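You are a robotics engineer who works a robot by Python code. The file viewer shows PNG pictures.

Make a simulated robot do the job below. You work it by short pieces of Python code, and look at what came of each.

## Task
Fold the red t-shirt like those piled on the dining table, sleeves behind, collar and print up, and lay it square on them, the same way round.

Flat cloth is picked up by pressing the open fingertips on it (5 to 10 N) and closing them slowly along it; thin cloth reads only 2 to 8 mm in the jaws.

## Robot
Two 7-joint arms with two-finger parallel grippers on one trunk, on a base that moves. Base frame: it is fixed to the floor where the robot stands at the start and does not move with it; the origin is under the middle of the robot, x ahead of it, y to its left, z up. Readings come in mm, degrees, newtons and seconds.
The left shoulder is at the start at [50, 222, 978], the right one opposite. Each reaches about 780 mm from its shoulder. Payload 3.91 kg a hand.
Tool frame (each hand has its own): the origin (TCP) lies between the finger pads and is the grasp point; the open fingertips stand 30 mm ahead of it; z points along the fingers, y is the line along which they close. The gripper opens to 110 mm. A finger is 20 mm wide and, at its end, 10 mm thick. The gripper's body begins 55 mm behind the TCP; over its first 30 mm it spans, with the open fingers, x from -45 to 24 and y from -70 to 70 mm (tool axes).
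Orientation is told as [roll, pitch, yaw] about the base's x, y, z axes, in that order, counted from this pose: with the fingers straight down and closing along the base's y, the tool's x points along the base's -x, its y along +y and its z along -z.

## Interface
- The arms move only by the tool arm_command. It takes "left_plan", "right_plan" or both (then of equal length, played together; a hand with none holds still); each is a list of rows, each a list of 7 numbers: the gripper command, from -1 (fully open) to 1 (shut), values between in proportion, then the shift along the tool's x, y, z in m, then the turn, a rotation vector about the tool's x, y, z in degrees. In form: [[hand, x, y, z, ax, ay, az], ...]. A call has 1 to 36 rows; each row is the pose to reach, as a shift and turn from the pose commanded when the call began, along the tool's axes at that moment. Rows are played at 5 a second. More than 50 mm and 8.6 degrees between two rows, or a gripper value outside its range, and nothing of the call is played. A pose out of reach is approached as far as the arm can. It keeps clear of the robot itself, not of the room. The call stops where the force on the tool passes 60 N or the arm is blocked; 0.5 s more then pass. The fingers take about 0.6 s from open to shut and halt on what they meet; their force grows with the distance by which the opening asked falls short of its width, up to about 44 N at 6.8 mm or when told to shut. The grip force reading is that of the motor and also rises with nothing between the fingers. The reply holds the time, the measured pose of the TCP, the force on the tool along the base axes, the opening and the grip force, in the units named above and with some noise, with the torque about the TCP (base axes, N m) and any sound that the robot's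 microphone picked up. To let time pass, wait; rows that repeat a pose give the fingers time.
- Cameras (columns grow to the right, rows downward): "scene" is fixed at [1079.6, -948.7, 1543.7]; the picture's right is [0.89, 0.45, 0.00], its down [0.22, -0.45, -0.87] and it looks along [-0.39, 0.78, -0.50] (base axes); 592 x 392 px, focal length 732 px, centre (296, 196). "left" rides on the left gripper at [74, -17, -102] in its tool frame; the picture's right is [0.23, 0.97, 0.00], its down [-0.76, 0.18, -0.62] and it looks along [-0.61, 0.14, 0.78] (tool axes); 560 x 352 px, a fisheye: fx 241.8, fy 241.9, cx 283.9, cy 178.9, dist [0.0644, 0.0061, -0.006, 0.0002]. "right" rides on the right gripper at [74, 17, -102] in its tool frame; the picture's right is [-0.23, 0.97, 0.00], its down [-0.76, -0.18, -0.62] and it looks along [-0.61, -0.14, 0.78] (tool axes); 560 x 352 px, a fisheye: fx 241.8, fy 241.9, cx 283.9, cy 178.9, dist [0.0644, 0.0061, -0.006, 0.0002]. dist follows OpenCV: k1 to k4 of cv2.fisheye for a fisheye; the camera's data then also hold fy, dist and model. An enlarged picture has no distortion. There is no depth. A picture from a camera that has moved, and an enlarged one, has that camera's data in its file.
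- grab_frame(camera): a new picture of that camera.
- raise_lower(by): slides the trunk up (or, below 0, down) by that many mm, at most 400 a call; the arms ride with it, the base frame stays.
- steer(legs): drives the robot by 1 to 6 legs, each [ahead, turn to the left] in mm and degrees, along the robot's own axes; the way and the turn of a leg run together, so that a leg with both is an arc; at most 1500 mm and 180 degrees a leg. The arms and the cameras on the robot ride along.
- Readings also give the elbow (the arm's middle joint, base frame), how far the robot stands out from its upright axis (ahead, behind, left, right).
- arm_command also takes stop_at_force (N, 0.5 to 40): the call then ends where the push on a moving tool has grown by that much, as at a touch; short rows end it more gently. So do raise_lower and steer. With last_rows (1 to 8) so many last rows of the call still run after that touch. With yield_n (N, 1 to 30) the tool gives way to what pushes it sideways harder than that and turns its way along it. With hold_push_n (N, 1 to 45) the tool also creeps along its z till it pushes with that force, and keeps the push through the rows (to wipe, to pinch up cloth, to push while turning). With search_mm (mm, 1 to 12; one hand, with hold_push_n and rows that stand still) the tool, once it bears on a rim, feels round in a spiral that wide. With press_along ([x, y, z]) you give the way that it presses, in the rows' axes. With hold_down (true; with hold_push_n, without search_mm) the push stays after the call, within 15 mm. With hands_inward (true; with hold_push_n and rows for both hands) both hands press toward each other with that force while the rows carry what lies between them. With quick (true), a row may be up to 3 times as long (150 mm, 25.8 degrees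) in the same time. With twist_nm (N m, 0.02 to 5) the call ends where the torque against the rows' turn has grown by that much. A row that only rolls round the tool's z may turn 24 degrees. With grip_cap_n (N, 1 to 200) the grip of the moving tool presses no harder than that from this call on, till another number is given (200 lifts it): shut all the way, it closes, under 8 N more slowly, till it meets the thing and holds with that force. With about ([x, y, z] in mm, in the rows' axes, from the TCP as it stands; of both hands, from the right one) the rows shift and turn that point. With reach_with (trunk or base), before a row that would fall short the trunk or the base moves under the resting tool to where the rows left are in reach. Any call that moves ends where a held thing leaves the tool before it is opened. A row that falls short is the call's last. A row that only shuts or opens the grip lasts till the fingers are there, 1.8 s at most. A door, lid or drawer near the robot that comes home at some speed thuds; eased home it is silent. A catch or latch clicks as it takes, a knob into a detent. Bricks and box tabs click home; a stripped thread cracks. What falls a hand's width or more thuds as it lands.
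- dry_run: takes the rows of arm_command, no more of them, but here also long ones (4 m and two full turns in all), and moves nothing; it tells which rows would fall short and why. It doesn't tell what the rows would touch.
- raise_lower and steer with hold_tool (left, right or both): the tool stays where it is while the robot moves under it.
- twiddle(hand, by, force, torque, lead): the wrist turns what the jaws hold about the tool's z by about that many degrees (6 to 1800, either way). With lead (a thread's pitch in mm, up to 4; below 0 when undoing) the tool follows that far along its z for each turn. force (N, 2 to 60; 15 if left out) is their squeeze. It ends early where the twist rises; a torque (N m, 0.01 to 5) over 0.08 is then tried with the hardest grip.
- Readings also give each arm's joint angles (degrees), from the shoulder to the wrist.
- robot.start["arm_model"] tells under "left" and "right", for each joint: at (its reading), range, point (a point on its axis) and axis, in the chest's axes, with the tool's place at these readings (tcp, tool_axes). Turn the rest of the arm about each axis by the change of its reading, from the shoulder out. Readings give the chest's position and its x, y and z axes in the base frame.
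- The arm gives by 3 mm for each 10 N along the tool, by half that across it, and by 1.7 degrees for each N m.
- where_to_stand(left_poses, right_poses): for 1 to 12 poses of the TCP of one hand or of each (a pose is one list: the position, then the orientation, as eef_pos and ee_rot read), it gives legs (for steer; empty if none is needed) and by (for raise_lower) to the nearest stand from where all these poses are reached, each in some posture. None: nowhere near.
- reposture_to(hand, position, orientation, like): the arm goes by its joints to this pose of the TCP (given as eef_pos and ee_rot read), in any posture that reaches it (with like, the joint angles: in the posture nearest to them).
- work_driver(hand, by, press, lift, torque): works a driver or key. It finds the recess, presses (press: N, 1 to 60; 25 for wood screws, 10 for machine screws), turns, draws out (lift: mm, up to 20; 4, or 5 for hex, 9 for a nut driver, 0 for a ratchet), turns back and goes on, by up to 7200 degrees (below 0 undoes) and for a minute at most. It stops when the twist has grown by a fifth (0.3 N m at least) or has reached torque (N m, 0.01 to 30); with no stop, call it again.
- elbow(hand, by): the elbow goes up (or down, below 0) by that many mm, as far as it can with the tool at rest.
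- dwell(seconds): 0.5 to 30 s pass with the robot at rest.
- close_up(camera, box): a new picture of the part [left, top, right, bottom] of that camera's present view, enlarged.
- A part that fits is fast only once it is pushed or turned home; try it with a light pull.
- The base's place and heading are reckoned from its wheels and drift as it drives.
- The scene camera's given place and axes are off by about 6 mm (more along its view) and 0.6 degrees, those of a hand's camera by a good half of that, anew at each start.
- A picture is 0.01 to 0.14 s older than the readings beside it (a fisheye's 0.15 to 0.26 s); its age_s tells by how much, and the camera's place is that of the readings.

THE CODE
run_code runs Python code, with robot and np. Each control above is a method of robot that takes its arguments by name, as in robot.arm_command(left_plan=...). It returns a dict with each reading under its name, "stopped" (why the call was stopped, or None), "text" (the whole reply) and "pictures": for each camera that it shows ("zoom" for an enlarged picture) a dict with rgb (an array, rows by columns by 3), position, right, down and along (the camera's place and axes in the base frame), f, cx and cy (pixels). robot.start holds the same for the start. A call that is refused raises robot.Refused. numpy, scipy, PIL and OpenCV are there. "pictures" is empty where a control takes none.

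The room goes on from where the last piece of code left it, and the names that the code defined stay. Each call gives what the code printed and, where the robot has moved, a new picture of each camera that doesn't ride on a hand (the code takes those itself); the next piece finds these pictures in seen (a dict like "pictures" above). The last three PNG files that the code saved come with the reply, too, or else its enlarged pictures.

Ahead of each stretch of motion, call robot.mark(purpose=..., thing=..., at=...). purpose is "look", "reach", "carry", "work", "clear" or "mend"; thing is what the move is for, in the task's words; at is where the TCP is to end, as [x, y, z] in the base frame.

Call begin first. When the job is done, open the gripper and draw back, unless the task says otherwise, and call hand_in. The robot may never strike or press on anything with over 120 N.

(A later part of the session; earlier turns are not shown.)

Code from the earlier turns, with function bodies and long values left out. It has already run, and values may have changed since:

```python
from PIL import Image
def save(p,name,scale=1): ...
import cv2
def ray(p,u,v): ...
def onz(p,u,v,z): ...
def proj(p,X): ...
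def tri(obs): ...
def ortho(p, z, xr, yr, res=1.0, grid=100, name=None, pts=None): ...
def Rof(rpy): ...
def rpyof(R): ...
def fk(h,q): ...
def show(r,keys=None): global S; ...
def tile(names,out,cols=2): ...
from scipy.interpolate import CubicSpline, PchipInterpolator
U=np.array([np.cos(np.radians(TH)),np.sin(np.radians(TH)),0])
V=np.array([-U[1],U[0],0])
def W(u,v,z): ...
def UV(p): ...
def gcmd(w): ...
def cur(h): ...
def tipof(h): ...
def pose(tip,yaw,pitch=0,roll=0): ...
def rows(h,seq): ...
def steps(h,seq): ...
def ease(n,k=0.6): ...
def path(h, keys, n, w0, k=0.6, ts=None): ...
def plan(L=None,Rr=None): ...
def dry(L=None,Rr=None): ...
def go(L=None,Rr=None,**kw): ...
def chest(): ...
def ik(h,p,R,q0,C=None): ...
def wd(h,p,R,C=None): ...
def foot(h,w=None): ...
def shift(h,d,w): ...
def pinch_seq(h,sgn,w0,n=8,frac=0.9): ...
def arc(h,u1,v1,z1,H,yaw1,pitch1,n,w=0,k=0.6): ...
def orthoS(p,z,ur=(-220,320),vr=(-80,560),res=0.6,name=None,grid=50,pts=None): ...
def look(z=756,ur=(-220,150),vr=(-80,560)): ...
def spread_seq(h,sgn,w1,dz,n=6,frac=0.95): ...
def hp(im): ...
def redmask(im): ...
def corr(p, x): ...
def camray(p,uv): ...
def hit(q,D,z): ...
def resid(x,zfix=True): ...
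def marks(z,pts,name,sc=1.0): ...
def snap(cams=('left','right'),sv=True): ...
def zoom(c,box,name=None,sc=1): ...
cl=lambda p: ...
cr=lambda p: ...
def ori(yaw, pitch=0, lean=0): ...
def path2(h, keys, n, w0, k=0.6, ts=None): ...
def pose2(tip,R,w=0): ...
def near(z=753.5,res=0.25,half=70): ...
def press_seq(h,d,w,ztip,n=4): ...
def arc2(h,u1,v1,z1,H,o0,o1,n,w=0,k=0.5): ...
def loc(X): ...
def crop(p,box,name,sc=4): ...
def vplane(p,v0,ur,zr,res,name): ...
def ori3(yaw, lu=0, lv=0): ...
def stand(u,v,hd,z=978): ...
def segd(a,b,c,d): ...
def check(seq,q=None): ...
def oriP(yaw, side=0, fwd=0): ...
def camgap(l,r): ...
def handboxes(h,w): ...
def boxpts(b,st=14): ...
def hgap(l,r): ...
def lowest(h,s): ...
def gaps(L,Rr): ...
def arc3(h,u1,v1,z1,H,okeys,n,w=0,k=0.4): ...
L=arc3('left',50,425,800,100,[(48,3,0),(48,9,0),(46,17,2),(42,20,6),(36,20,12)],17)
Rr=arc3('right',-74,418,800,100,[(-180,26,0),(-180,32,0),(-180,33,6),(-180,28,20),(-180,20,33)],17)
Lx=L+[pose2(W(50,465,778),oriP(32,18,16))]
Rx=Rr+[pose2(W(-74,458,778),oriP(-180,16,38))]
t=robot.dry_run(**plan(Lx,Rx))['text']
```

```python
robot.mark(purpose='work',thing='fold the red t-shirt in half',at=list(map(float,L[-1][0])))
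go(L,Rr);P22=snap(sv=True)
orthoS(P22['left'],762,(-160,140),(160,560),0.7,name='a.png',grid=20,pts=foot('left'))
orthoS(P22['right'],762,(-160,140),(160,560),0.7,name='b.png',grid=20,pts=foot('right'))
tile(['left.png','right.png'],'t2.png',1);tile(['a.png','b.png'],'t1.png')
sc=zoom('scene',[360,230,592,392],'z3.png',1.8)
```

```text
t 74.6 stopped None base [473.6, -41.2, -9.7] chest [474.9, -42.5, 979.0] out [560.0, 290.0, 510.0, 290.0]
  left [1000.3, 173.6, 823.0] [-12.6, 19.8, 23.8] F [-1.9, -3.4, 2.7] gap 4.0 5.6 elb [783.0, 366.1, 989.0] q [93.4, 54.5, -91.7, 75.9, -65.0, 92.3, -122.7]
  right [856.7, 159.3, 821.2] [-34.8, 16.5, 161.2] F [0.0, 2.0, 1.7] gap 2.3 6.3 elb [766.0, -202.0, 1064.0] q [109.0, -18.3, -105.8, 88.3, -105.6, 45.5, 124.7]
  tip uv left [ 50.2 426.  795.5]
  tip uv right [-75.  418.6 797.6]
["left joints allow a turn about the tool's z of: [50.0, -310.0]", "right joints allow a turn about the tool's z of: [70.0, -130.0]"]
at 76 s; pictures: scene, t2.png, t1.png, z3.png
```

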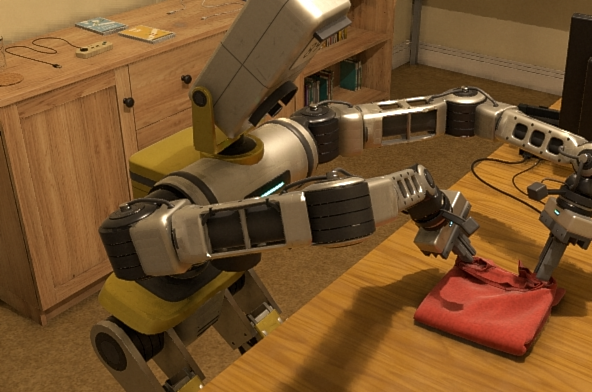

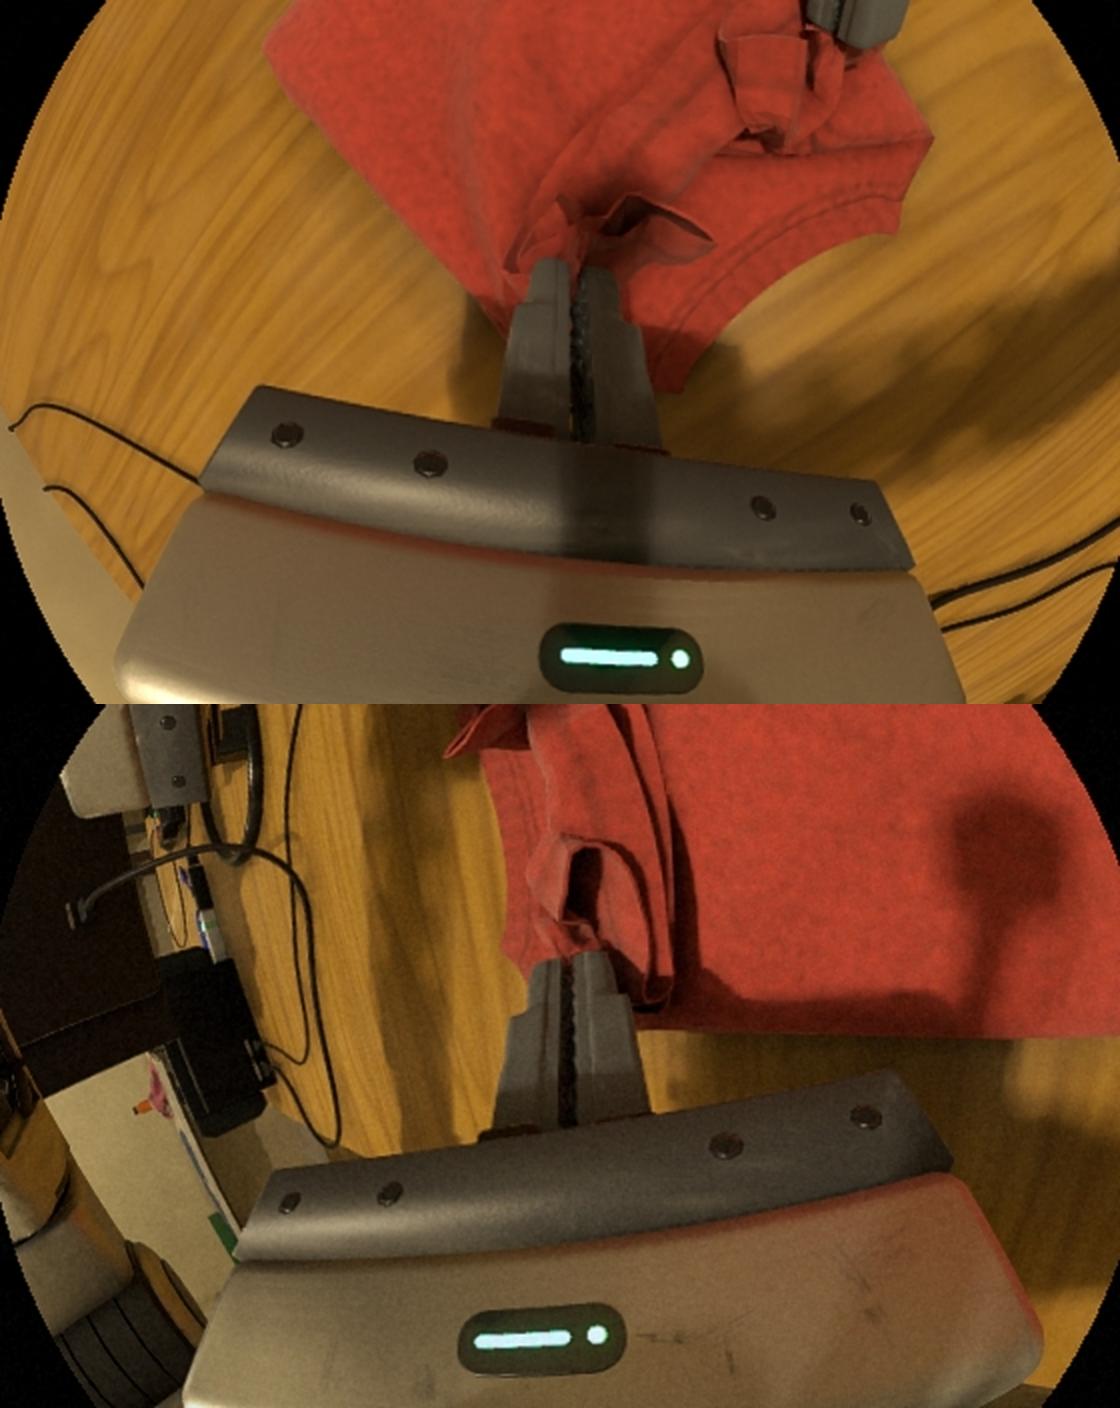

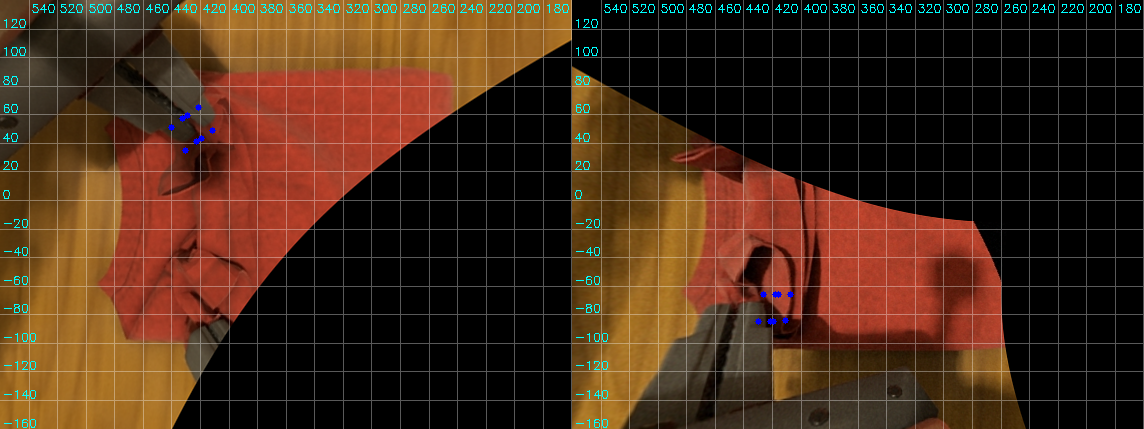

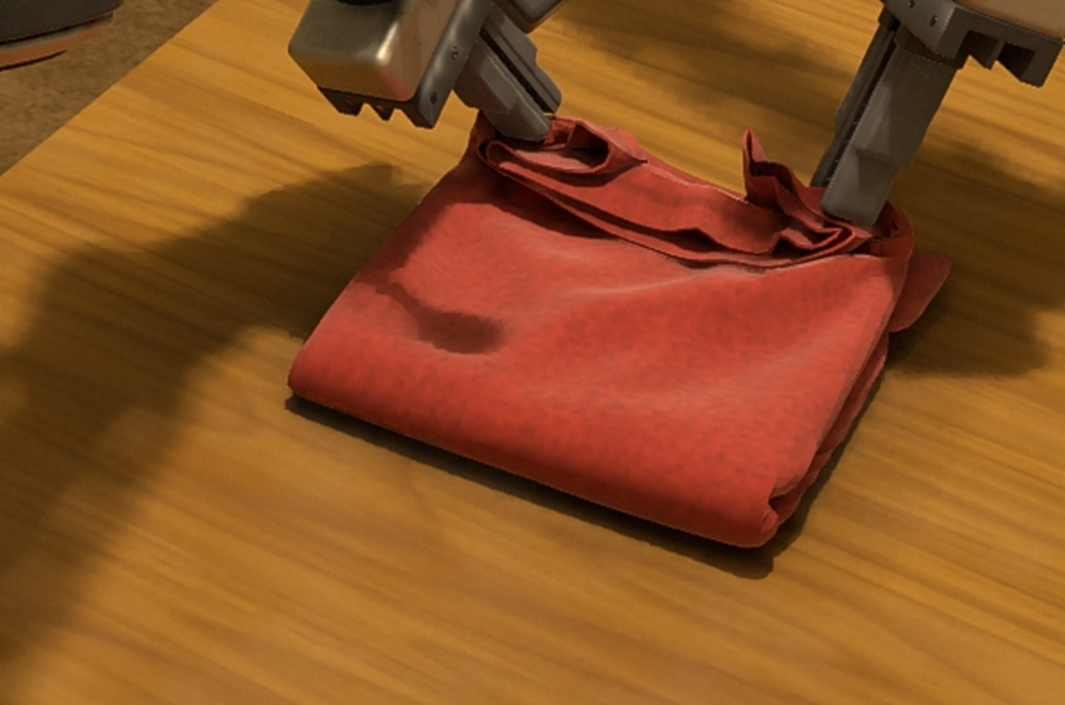

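```python
for nm,(a,b) in dict(nearlow=(288,385),nearhigh=(295,358),farlow=(762,547),farhigh=(772,500),shadow_near=(285,405),shadow_far=(768,577),midlow=(520,467)).items():
    print(nm,[np.round(UV(onz(sc,a/1.8,b/1.8,z))).tolist() for z in(750,758,765,772,780)])
print(np.round(UV(tri([(sc,772/1.8,500/1.8),(P22['left'],131.5,25)])[0])))
orthoS(sc,758,(-160,140),(160,560),0.5,name='a.png',grid=20);
```

```text
nearlow [[-102.0, 256.0, 750.0], [-98.0, 247.0, 758.0], [-95.0, 238.0, 765.0], [-91.0, 230.0, 772.0], [-88.0, 221.0, 780.0]]
nearhigh [[-107.0, 272.0, 750.0], [-103.0, 263.0, 758.0], [-100.0, 255.0, 765.0], [-96.0, 246.0, 772.0], [-93.0, 237.0, 780.0]]
farlow [[81.0, 269.0, 750.0], [83.0, 259.0, 758.0], [85.0, 251.0, 765.0], [87.0, 243.0, 772.0], [89.0, 233.0, 780.0]]
farhigh [[75.0, 296.0, 750.0], [78.0, 286.0, 758.0], [79.0, 277.0, 765.0], [81.0, 269.0, 772.0], [83.0, 259.0, 780.0]]
shadow_near [[-98.0, 244.0, 750.0], [-94.0, 235.0, 758.0], [-91.0, 227.0, 765.0], [-87.0, 219.0, 772.0], [-83.0, 210.0, 780.0]]
shadow_far [[88.0, 254.0, 750.0], [90.0, 245.0, 758.0], [92.0, 237.0, 765.0], [94.0, 229.0, 772.0], [96.0, 220.0, 780.0]]
midlow [[-9.0, 261.0, 750.0], [-6.0, 252.0, 758.0], [-3.0, 243.0, 765.0], [-1.0, 235.0, 772.0], [2.0, 226.0, 780.0]]
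[ 83. 263. 777.]
at 76 s; pictures: a.png
```

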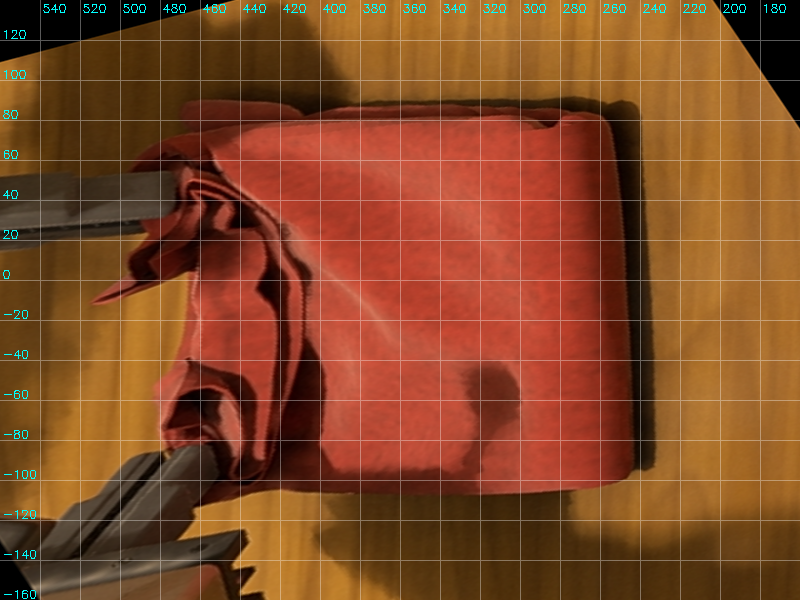

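```python
L=[pose2(W(*a),oriP(*o),w) for a,o,w in [((51,427,791),(35,20,12),0),((52,429,785),(33,20,11),0),((52,431,783),(31,19,8),8),((50,437,783),(28,18,3),18),((49,445,782),(25,17,-2),20),
  ((48,456,781),(22,16,-4),20),((48,469,780),(20,15,-5),20),((48,482,780),(18,15,-5),20),((49,492,785),(16,15,-4),20),((51,496,800),(15,16,-2),22),((54,490,822),(14,17,0),26),((57,472,845),(12,18,0),30)]]
Rr=[pose2(W(*a),oriP(*o),w) for a,o,w in [((-75,421,794),(-180,20,33),0),((-76,426,789),(-180,19,33),0),((-76,430,787),(-180,19,33),8),((-76,436,789),(-180,18,34),16),((-75,443,789),(-180,18,34),16),
  ((-74,452,788),(-180,17,35),16),((-73,462,788),(-180,16,37),16),((-72,472,788),(-180,16,39),16),((-72,479,793),(-180,16,41),16),((-73,480,808),(-180,17,41),18),((-76,470,828),(-180,20,38),24),((-80,450,848),(-180,23,33),30)]]
t=robot.dry_run(**plan(L,Rr))['text'];print(t,steps('left',L),steps('right',Rr),gaps(L,Rr),[lowest('right',s) for s in Rr])
def look2(z=770,ur=(-160,140),vr=(160,560)):
    p=snap(sv=True)
    orthoS(p['left'],z,ur,vr,0.7,name='a.png',grid=20,pts=foot('left'))
    orthoS(p['right'],z,ur,vr,0.7,name='b.png',grid=20,pts=foot('right'))
    tile(['left.png','right.png'],'t2.png',1);tile(['a.png','b.png'],'t1.png')
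    p['zoom']=zoom('scene',[380,230,592,392],'z3.png',1.8)
    return p
if 'short' not in t and min(gaps(L,Rr))>12:
    robot.mark(purpose='work',thing='lay down and smooth the hem of the red t-shirt',at=list(map(float,L[-1][0])))
    go(L,Rr);P23=look2()
```

```text
every row is in reach (np.float64(29.4), np.float64(5.9)) (np.float64(28.0), np.float64(5.8)) [43, 39, 33, 24, 16, 9, 11, 20, 31, 41, 48, 48] [809, 805, 803, 804, 804, 802, 800, 796, 798, 812, 834, 859]
at 76 s; pictures: scene
```

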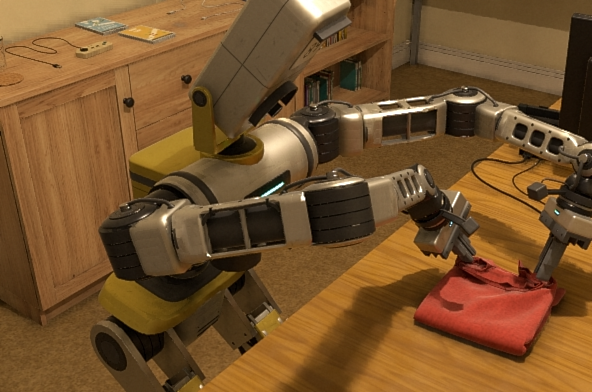

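```python
L=[pose2(W(*a),oriP(*o),w) for a,o,w in [((51,427,791),(33,20,12),0),((52,429,785),(29,20,11),0),((52,431,783),(25,20,9),8),((51,437,783),(21,20,5),18),((50,445,782),(17,20,1),20),
  ((49,456,781),(14,20,-2),20),((49,469,780),(12,19,-3),20),((49,482,780),(10,18,-3),20),((49,492,785),(9,18,-2),20),((51,496,800),(8,18,-1),22),((54,490,822),(7,18,0),26),((57,472,845),(6,18,0),30)]]
t=robot.dry_run(**plan(L,Rr))['text'];print(t,steps('left',L),steps('right',Rr),gaps(L,Rr))
if 'short' not in t and min(gaps(L,Rr))>15:
    robot.mark(purpose='work',thing='lay down and smooth the hem of the red t-shirt',at=list(map(float,L[-1][0])))
    go(L,Rr);P23=look2()
```

```text
every row is in reach (np.float64(29.5), np.float64(5.7)) (np.float64(28.0), np.float64(5.8)) [44, 41, 37, 32, 25, 23, 27, 34, 45, 52, 55, 51]
t 78.4 stopped None base [473.6, -41.2, -9.7] chest [475.1, -42.3, 978.6] out [600.0, 290.0, 480.0, 290.0]
  left [1015.5, 207.7, 873.9] [0.0, 18.0, -1.7] F [-1.1, -1.3, 1.8] gap 29.7 0.0 elb [812.0, 322.0, 1025.0] q [102.2, 43.8, -96.8, 62.6, -74.6, 111.6, -151.9]
  right [855.3, 191.5, 871.7] [-35.1, 19.2, 159.3] F [3.8, 2.0, 0.1] gap 30.4 0.1 elb [760.0, -178.0, 1062.0] q [108.6, -22.9, -95.9, 81.0, -105.1, 56.4, 120.0]
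  tip uv left [ 56.5 471.6 845.4]
  tip uv right [-79.1 449.8 848.5]
["left joints allow a turn about the tool's z of: [20.0, -330.0]", "right joints allow a turn about the tool's z of: [60.0, -70.0]"]
at 78 s; pictures: scene, t2.png, t1.png, z3.png
```

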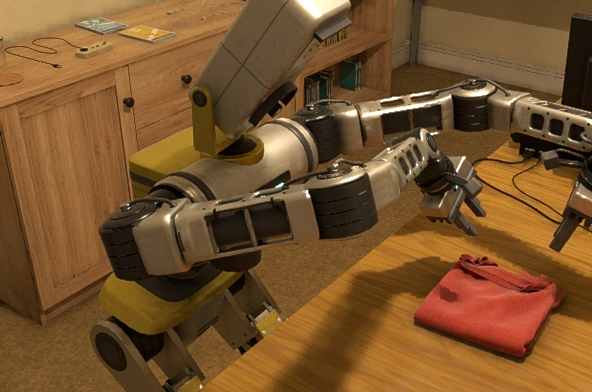

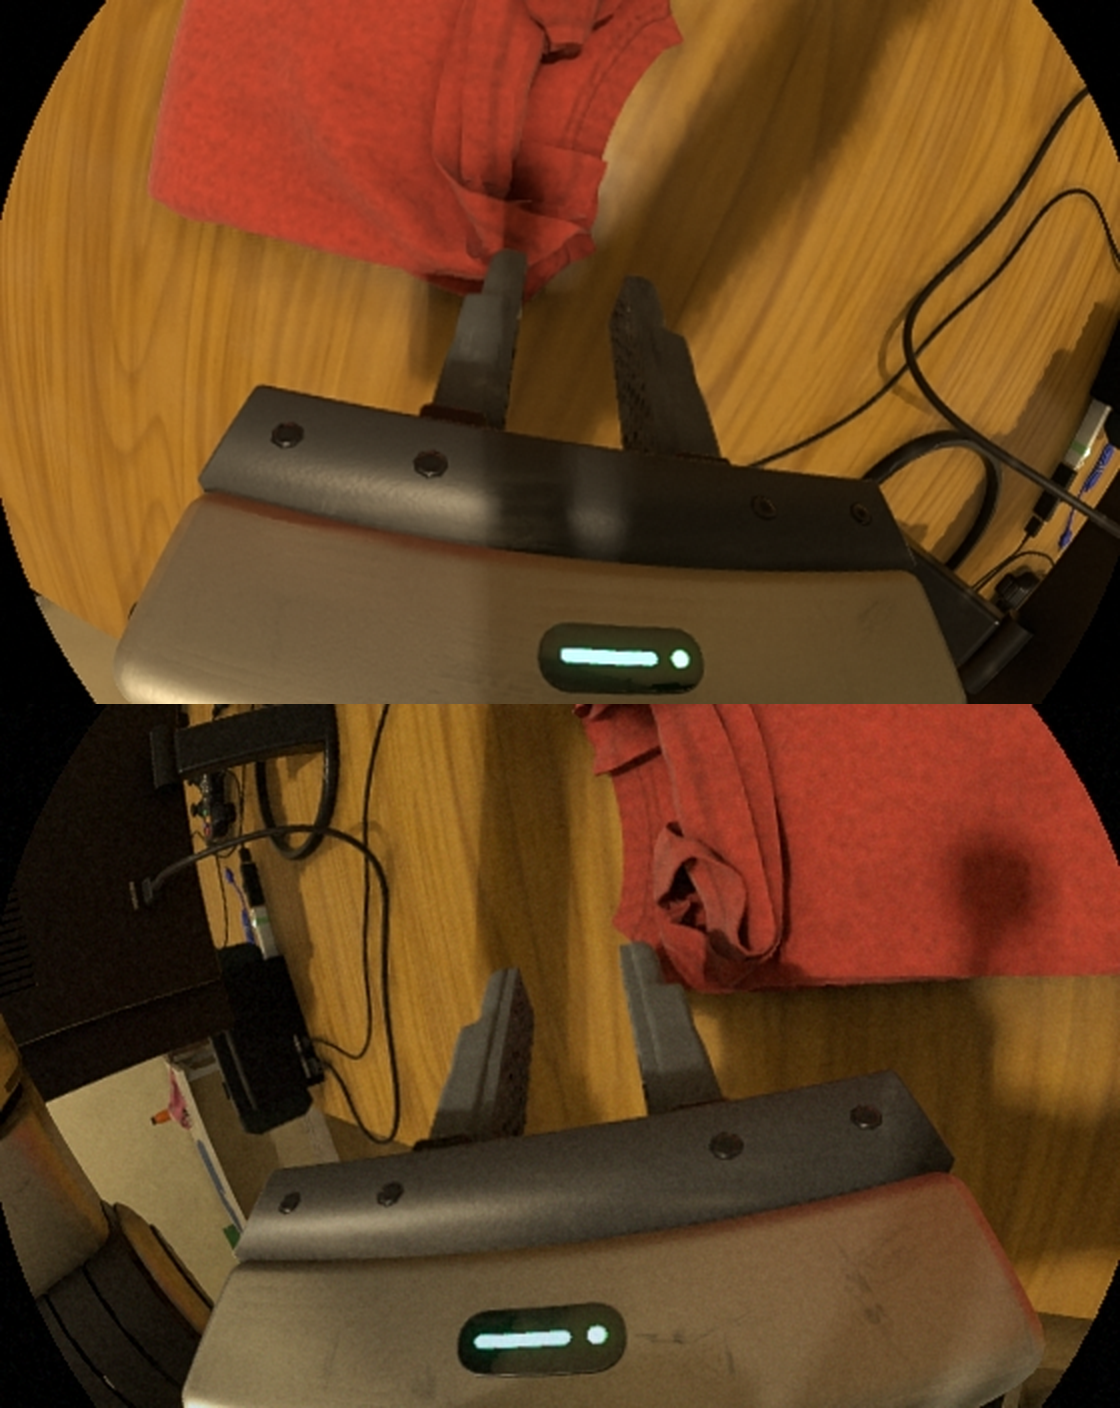

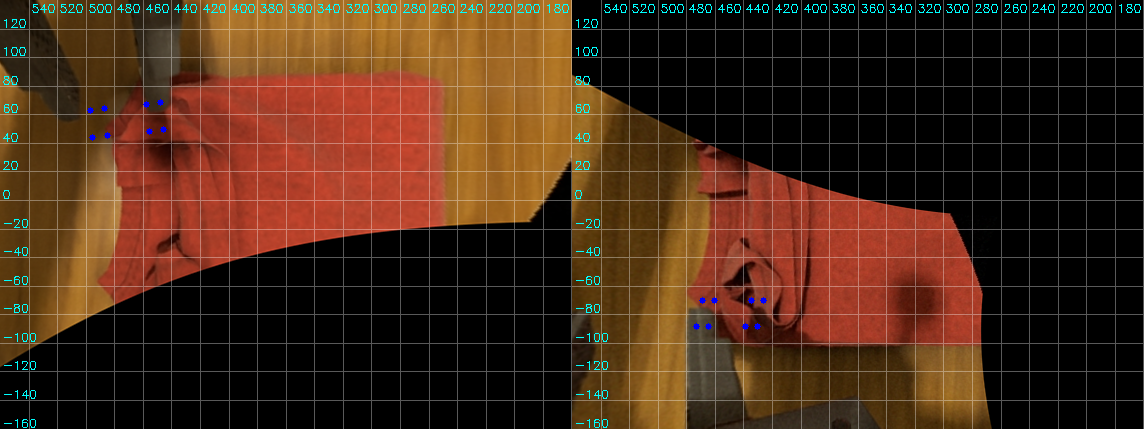

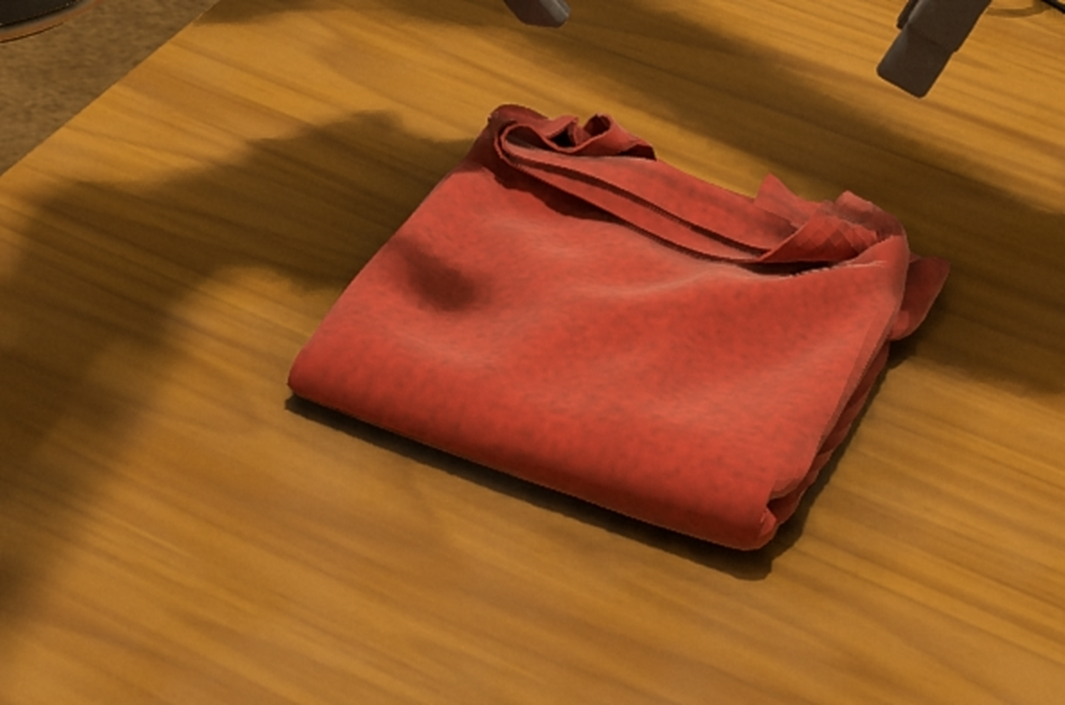

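```python
def sweep(pa,pb,ur,vr,zs,win=17,res=1.0):
    best=None;C=[]
    for z in zs:
        A=orthoS(pa,z,ur,vr,res,grid=0);B=orthoS(pb,z,ur,vr,res,grid=0)
        ok=(A.sum(2)>20)&(B.sum(2)>20)
        def h(im):
            g=im.astype(np.float32).sum(2);return np.clip(cv2.GaussianBlur(g,(0,0),1.0)/np.maximum(cv2.GaussianBlur(g,(0,0),4),1)-1,-0.04,0.04)
        a,b=h(A),h(B);bx=lambda x:cv2.blur(x,(win,win))
        c=bx(a*b)/np.sqrt(bx(a*a)*bx(b*b)+1e-12);c[bx(ok.astype(np.float32))<0.99]=-1;C.append(c)
    C=np.array(C);return np.array(zs)[C.argmax(0)],C.max(0)
def table(Zm,Cm,ur,vr,st=20,thr=0.45):
    vs=list(range(vr[1]-st,vr[0],-st));print('u\\v ',' '.join(f'{v:4d}' for v in vs))
    for u in range(ur[1]-st,ur[0],-st):
        print(f'{u:4d}',' '.join((f'{Zm[ur[1]-u,vr[1]-v]:4.0f}' if Cm[ur[1]-u,vr[1]-v]>thr else '   .') for v in vs))
ur=(-120,100);vr=(220,520);zs=np.arange(750,800,1.0)
zs3=zoom('scene',[405,245,575,365])
for nm,pa,pb in(('L-scene',P23['left'],zs3),('R-scene',P23['right'],zs3)):
    Zm,Cm=sweep(pa,pb,ur,vr,zs);print(nm);table(Zm,Cm,ur,vr)
zoom('right',[300,0,420,150],'z1.png',1.5);save(zs3,'z2.png',1.8)
```

```text
L-scene
u\v   500  480  460  440  420  400  380  360  340  320  300  280  260  240
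  80    .  794    .    .  772    .    .  774  775  777    .  750    .  784
  60  758    .  773  779  772  760  786  777    .    .    .  783    .  784
  40  785  779    .    .    .  790    .  789  777  776  778  782    .    .
  20  788    .    .  764  754  773    .    .  787  781  780  781    .  753
   0  778  786  769  783  754  797    .    .    .    .  778  778  792  753
 -20  777  759  785  758  785  758  776    .    .    .  751    .    .    .
 -40  776  774  751  786  750    .    .    .    .    .    .    .    .    .
 -60  774    .    .    .    .    .    .    .    .    .    .    .    .    .
 -80    .    .    .    .    .    .    .    .    .    .    .    .    .    .
-100    .    .    .    .    .    .    .    .    .    .    .    .    .    .
R-scene
u\v   500  480  460  440  420  400  380  360  340  320  300  280  260  240
  80    .    .    .    .    .    .    .    .    .    .    .    .    .    .
  60    .    .    .    .    .    .    .    .    .    .    .    .    .    .
  40  753    .    .    .    .    .    .    .    .    .    .    .    .    .
  20  753  759  764  760    .    .    .    .    .    .    .    .    .    .
   0  751  799    .  760  782  762    .    .    .    .    .    .    .    .
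 -20  750  752  768    .  786  784  777    .    .    .    .    .    .    .
 -40  751    .  796  787  750  786  773    .    .  781  787    .    .    .
 -60  752    .    .    .  766    .  775    .    .  771  771    .    .    .
 -80  750  762    .  788    .    .    .    .  793  778  778    .    .    .
-100  751  766    .  786    .  773  764  766  767    .  789    .    .    .
at 78 s; pictures: z1.png, z2.png
```

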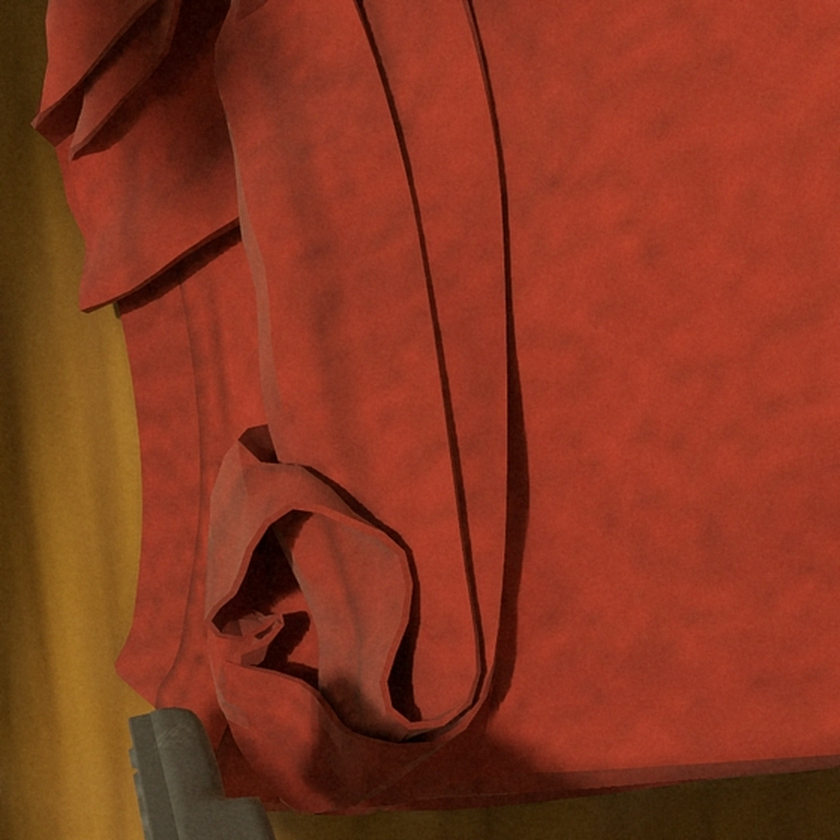

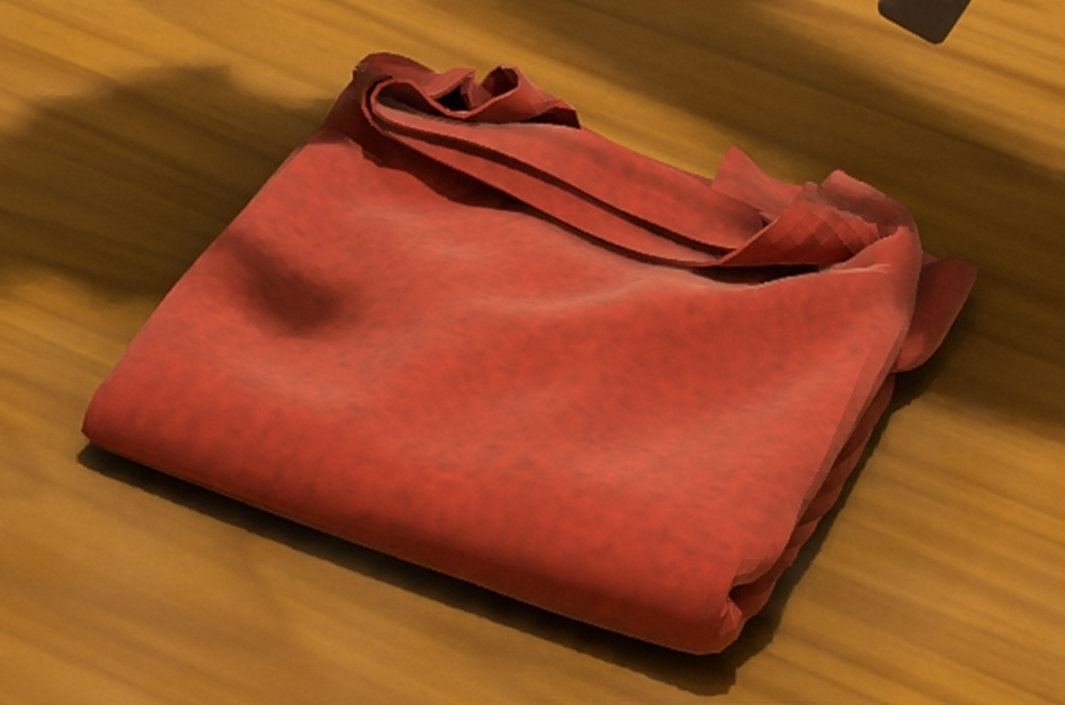

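```python
Rr=path2('right',[(W(-62,412,828),oriP(-180,18,33),40),(W(-57,400,800),oriP(-180,16,34),40),(W(-57,408,793),oriP(-180,16,35),40),(W(-58,445,794),oriP(-180,16,38),40),(W(-60,483,797),oriP(-180,16,43),40),(W(-66,486,815),oriP(-180,17,43),40),(W(-78,455,848),oriP(-180,23,34),42)],15,30,0.3,[0,0.17,0.3,0.38,0.56,0.75,0.85,1])
Ls=[cur('left')+(30,)]*len(Rr)
t=robot.dry_run(**plan(None,Rr))['text'];print(t,steps('right',Rr),gaps(Ls,Rr),[lowest('right',s) for s in Rr])
if 'short' not in t and min(gaps(Ls,Rr))>15:
    robot.mark(purpose='work',thing='smooth the hem of the red t-shirt',at=list(map(float,Rr[-1][0])))
    go(None,Rr);P24=look2()
```

```text
every row is in reach (np.float64(19.4), np.float64(5.2)) [60, 73, 72, 76, 83, 84, 77, 68, 63, 60, 60, 61, 55, 48, 48] [858, 853, 845, 830, 816, 808, 807, 805, 802, 799, 799, 812, 825, 841, 858]
t 81.9 stopped None base [473.6, -41.2, -9.7] chest [475.1, -42.5, 977.9] out [600.0, 290.0, 480.0, 290.0]
  left [1015.6, 207.8, 873.6] [0.0, 18.0, -1.7] F [-2.4, 0.6, 2.3] gap 29.7 0.0 elb [812.0, 322.0, 1024.0] q [102.2, 43.7, -96.8, 62.5, -74.6, 111.7, -151.9]
  right [857.0, 195.7, 871.0] [-36.4, 18.8, 158.6] F [1.8, 2.1, 1.7] gap 41.2 0.0 elb [762.0, -177.0, 1053.0] q [106.8, -23.1, -95.1, 80.4, -107.3, 56.7, 120.5]
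  tip uv left [ 56.5 471.7 845.1]
  tip uv right [-78.  454.7 848.1]
["right joints allow a turn about the tool's z of: [60.0, -290.0]"]
at 82 s; pictures: scene, t2.png, t1.png, z3.png
```

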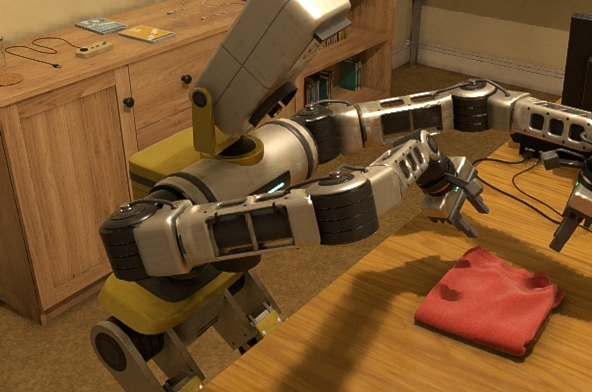

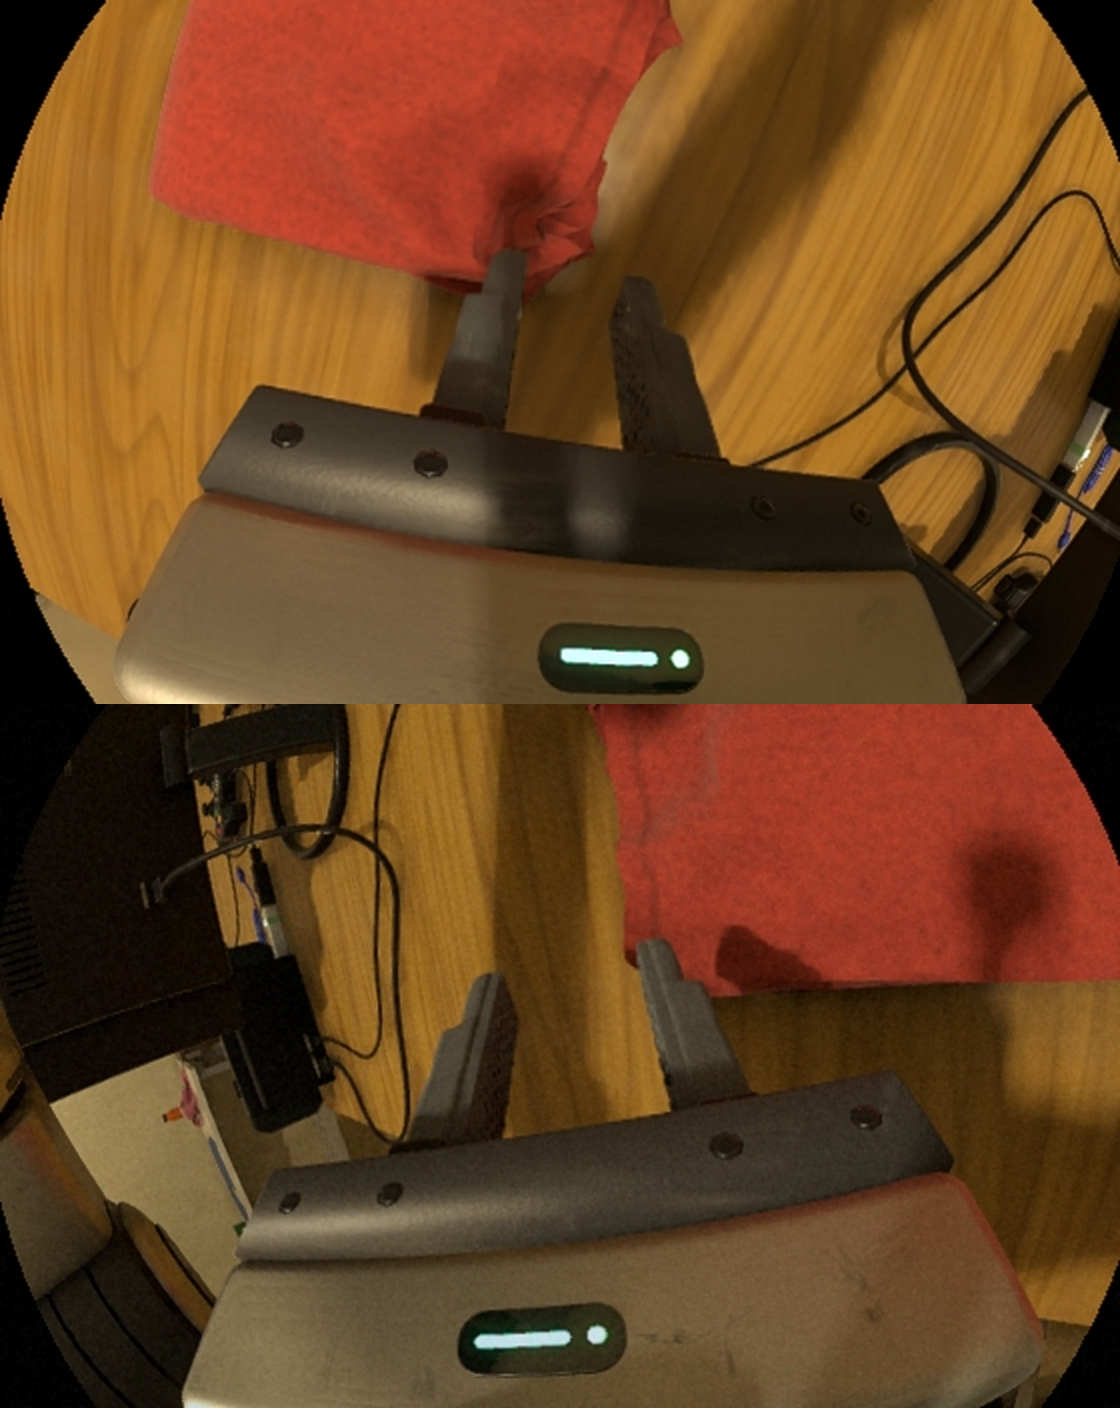

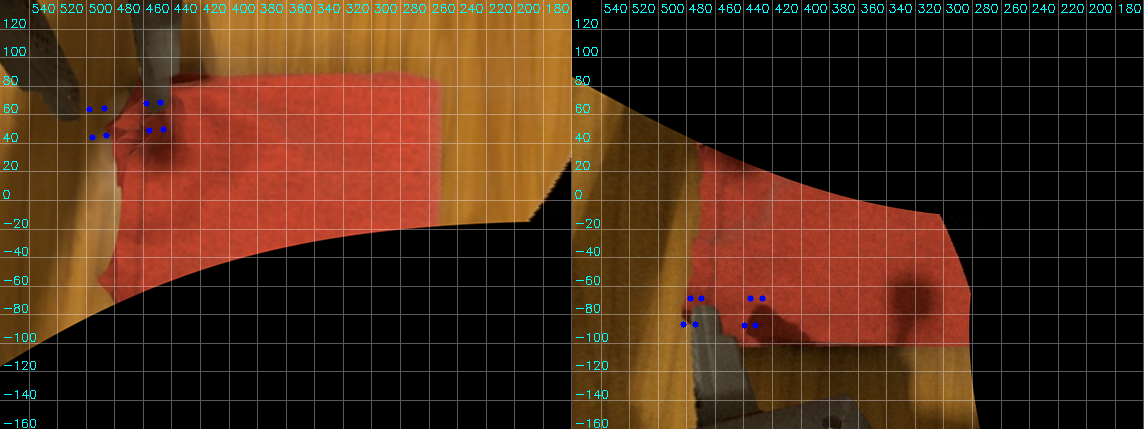

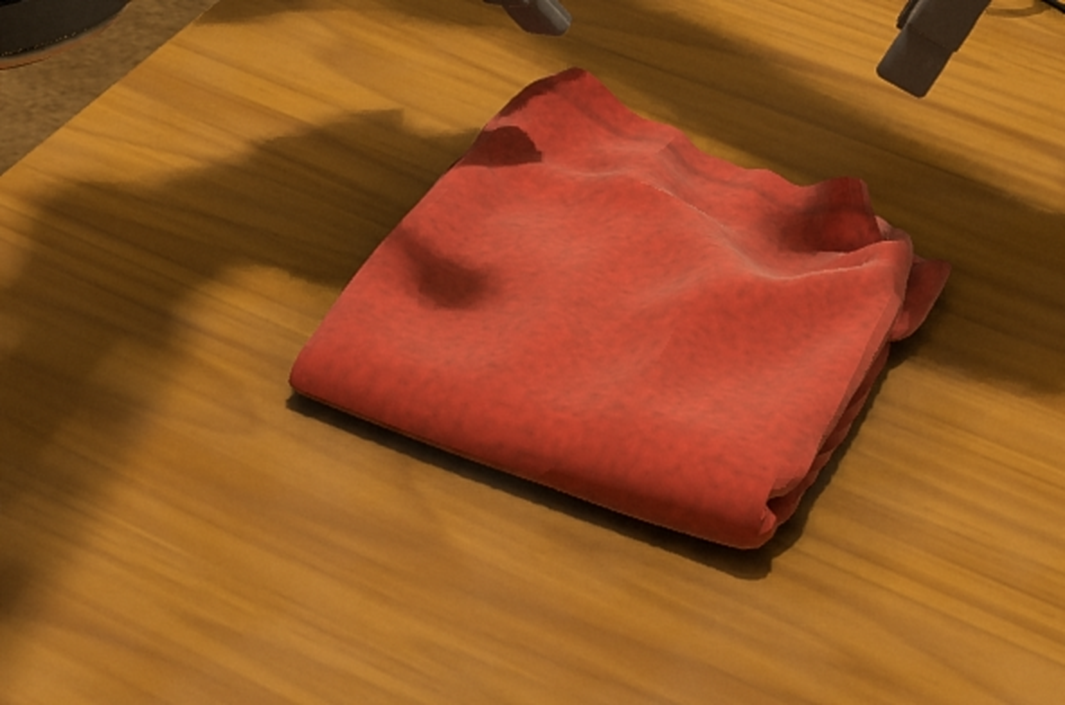

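```python
gl=np.array([65.,261.]);gr=np.array([-78.,252.])
RL=oriP(0,17,-10);RR=oriP(-180,26,10)
L=path2('left',[(W(64,350,845),oriP(2,18,-3),40),(W(65,272,822),oriP(0,17,-9),46),(W(*gl,792),RL,46)],10,30,0.4)
Rr=path2('right',[(W(-80,335,845),oriP(-180,26,20),44),(W(-79,262,822),oriP(-180,26,11),46),(W(*gr,792),RR,46)],10,41,0.4)
Lx=L+[pose2(W(*gl,759),RL,46),pose2(W(65,281,762),RL,5)];Rx=Rr+[pose2(W(*gr,760),RR,46),pose2(W(-78,272,763),RR,5)]
t=robot.dry_run(**plan(Lx,Rx))['text'];print(t,steps('left',L),steps('right',Rr),gaps(Lx,Rx))
if 'short' not in t and min(gaps(Lx,Rx))>15:
    robot.mark(purpose='reach',thing='fold end of the folded red t-shirt',at=list(map(float,L[-1][0])))
    go(L,Rr);P25=near(766)
    sc=zoom('scene',[380,260,592,392],'z3.png',1.8)
```

```text
every row is in reach (np.float64(30.6), np.float64(2.5)) (np.float64(27.2), np.float64(3.5)) [45, 40, 35, 32, 32, 32, 31, 30, 30, 29, 29, 29]
t 84.4 stopped None base [473.6, -41.2, -9.7] chest [474.9, -42.5, 977.6] out [620.0, 290.0, 340.0, 290.0]
  left [994.1, -7.7, 820.3] [10.3, 16.6, -4.8] F [-2.9, 2.3, -1.0] gap 45.5 0.1 elb [856.0, 171.0, 1017.0] q [98.6, 13.4, -102.6, 58.4, -72.0, 104.3, -132.9]
  right [828.6, 6.1, 818.5] [-10.9, 25.4, 167.7] F [0.1, 0.9, 3.0] gap 44.6 0.1 elb [767.0, -282.0, 1085.0] q [112.2, -2.5, -103.8, 111.6, -102.9, 70.1, 119.4]
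  tip uv left [ 65.  261.2 792. ]
  tip uv right [-79.1 252.1 791.9]
["left joints allow a turn about the tool's z of: [40.0, -320.0]", "right joints allow a turn about the tool's z of: [80.0, -290.0]"]
at 84 s; pictures: scene, right.png, t1.png, z3.png
```

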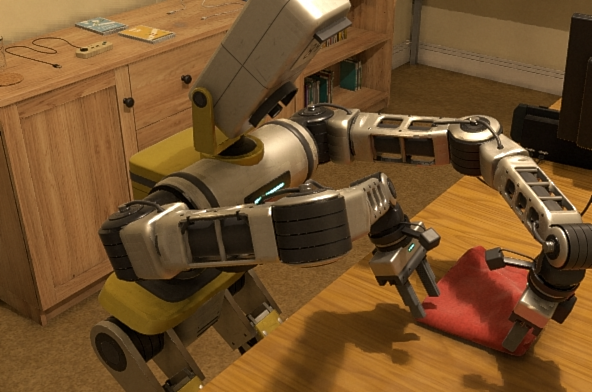

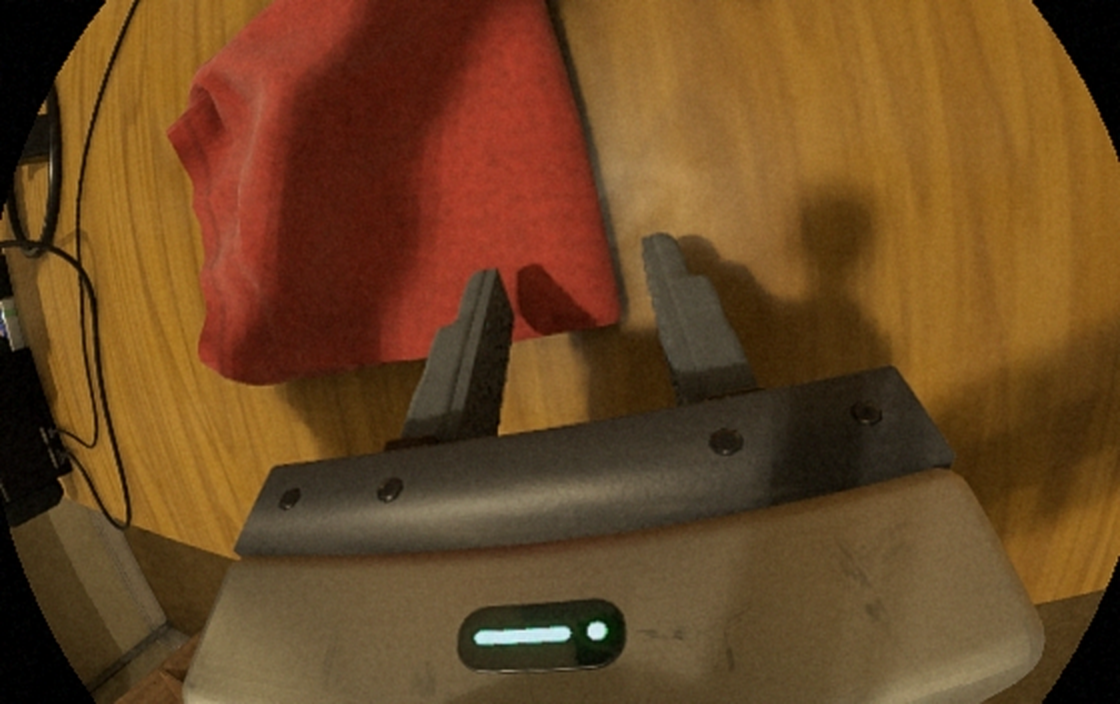

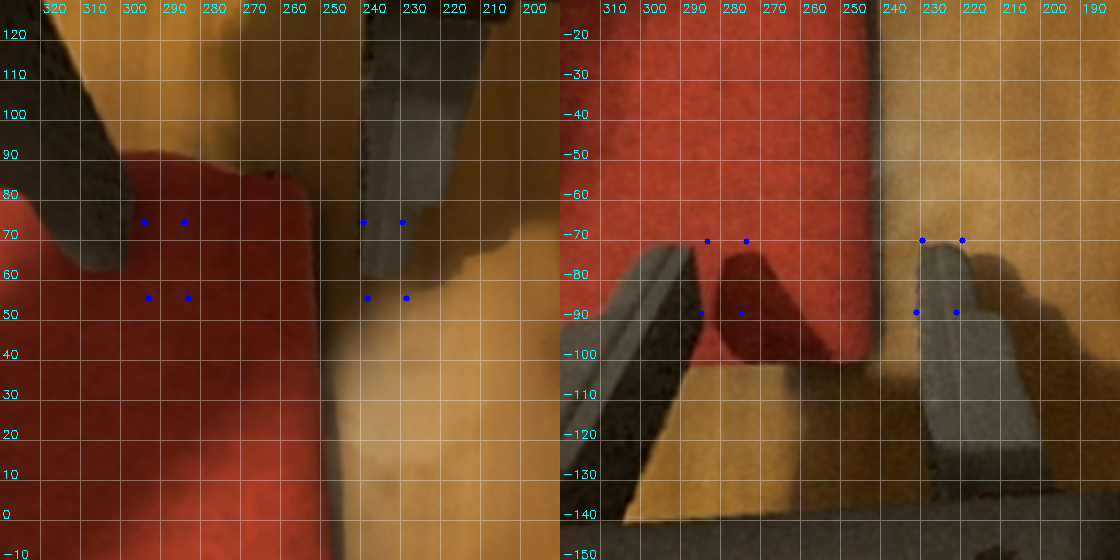

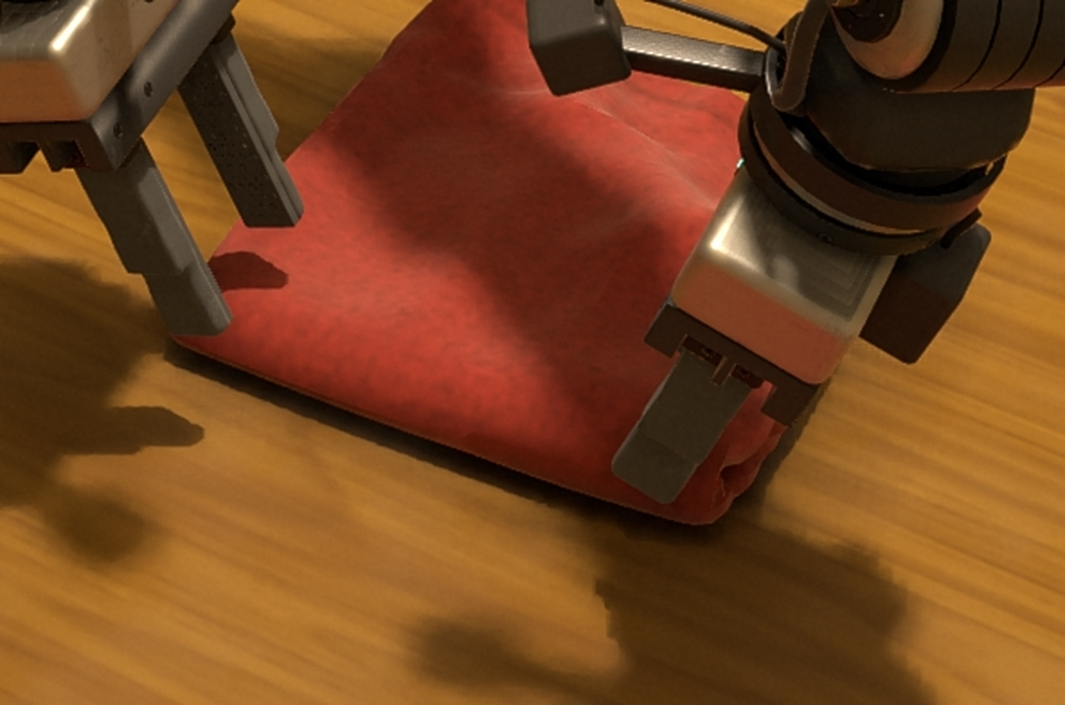

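```python
L=path2('left',[(W(66,260,767),RL,46)],4,46);Rr=path2('right',[(W(-78,251,768),RR,46)],4,46)
robot.mark(purpose='work',thing='grip the fold of the red t-shirt',at=list(map(float,W(66,260,790))))
go(L,Rr)
r=go(press_seq('left',0*U,46,760),press_seq('right',0*U,46,761),hold_push_n=7)
P26=snap()
zoom('left',[190,50,380,200],'a.png');zoom('right',[190,50,380,200],'b.png');tile(['a.png','b.png'],'t1.png')
sc=zoom('scene',[380,280,572,392],'z3.png',1.8)
```

```text
t 85.5 stopped None base [473.6, -41.2, -9.7] chest [475.1, -42.5, 978.3] out [620.0, 290.0, 340.0, 290.0]
  left [994.9, -8.9, 795.8] [10.4, 16.6, -4.8] F [-0.1, -1.1, 0.0] gap 45.5 0.5 elb [857.0, 169.0, 1005.0] q [96.2, 13.0, -103.3, 58.1, -73.3, 101.9, -133.1]
  right [830.3, 5.1, 794.9] [-11.2, 25.7, 167.0] F [1.0, 1.9, 3.1] gap 44.6 0.0 elb [770.0, -277.0, 1076.0] q [110.4, -3.7, -107.3, 111.7, -106.7, 68.2, 122.6]
  tip uv left [ 66.  260.2 767.5]
  tip uv right [-77.1 251.4 768.4]
["left joints allow a turn about the tool's z of: [40.0, -310.0]", "right joints allow a turn about the tool's z of: [80.0, -300.0]"]
t 86.9 stopped None base [473.6, -41.2, -9.7] chest [474.6, -42.5, 978.3] out [620.0, 290.0, 340.0, 290.0]
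  left [994.0, -8.3, 786.4] [10.3, 16.6, -4.8] F [0.7, 0.2, 7.5] gap 45.5 0.0 elb [857.0, 170.0, 1000.0] q [95.2, 13.2, -103.5, 58.4, -73.8, 101.0, -133.0]
  right [830.0, 4.6, 787.1] [-11.3, 25.8, 167.0] F [1.5, 2.2, 3.2] gap 44.6 0.0 elb [772.0, -276.0, 1071.0] q [109.5, -3.9, -108.3, 111.7, -108.2, 67.8, 123.3]
  tip uv left [ 65.  260.6 758.1]
  tip uv right [-77.3 250.9 760.6]
["left joints allow a turn about the tool's z of: [40.0, -310.0]", "right joints allow a turn about the tool's z of: [80.0, -300.0]"]
at 91 s; pictures: scene, b.png, t1.png, z3.png
```

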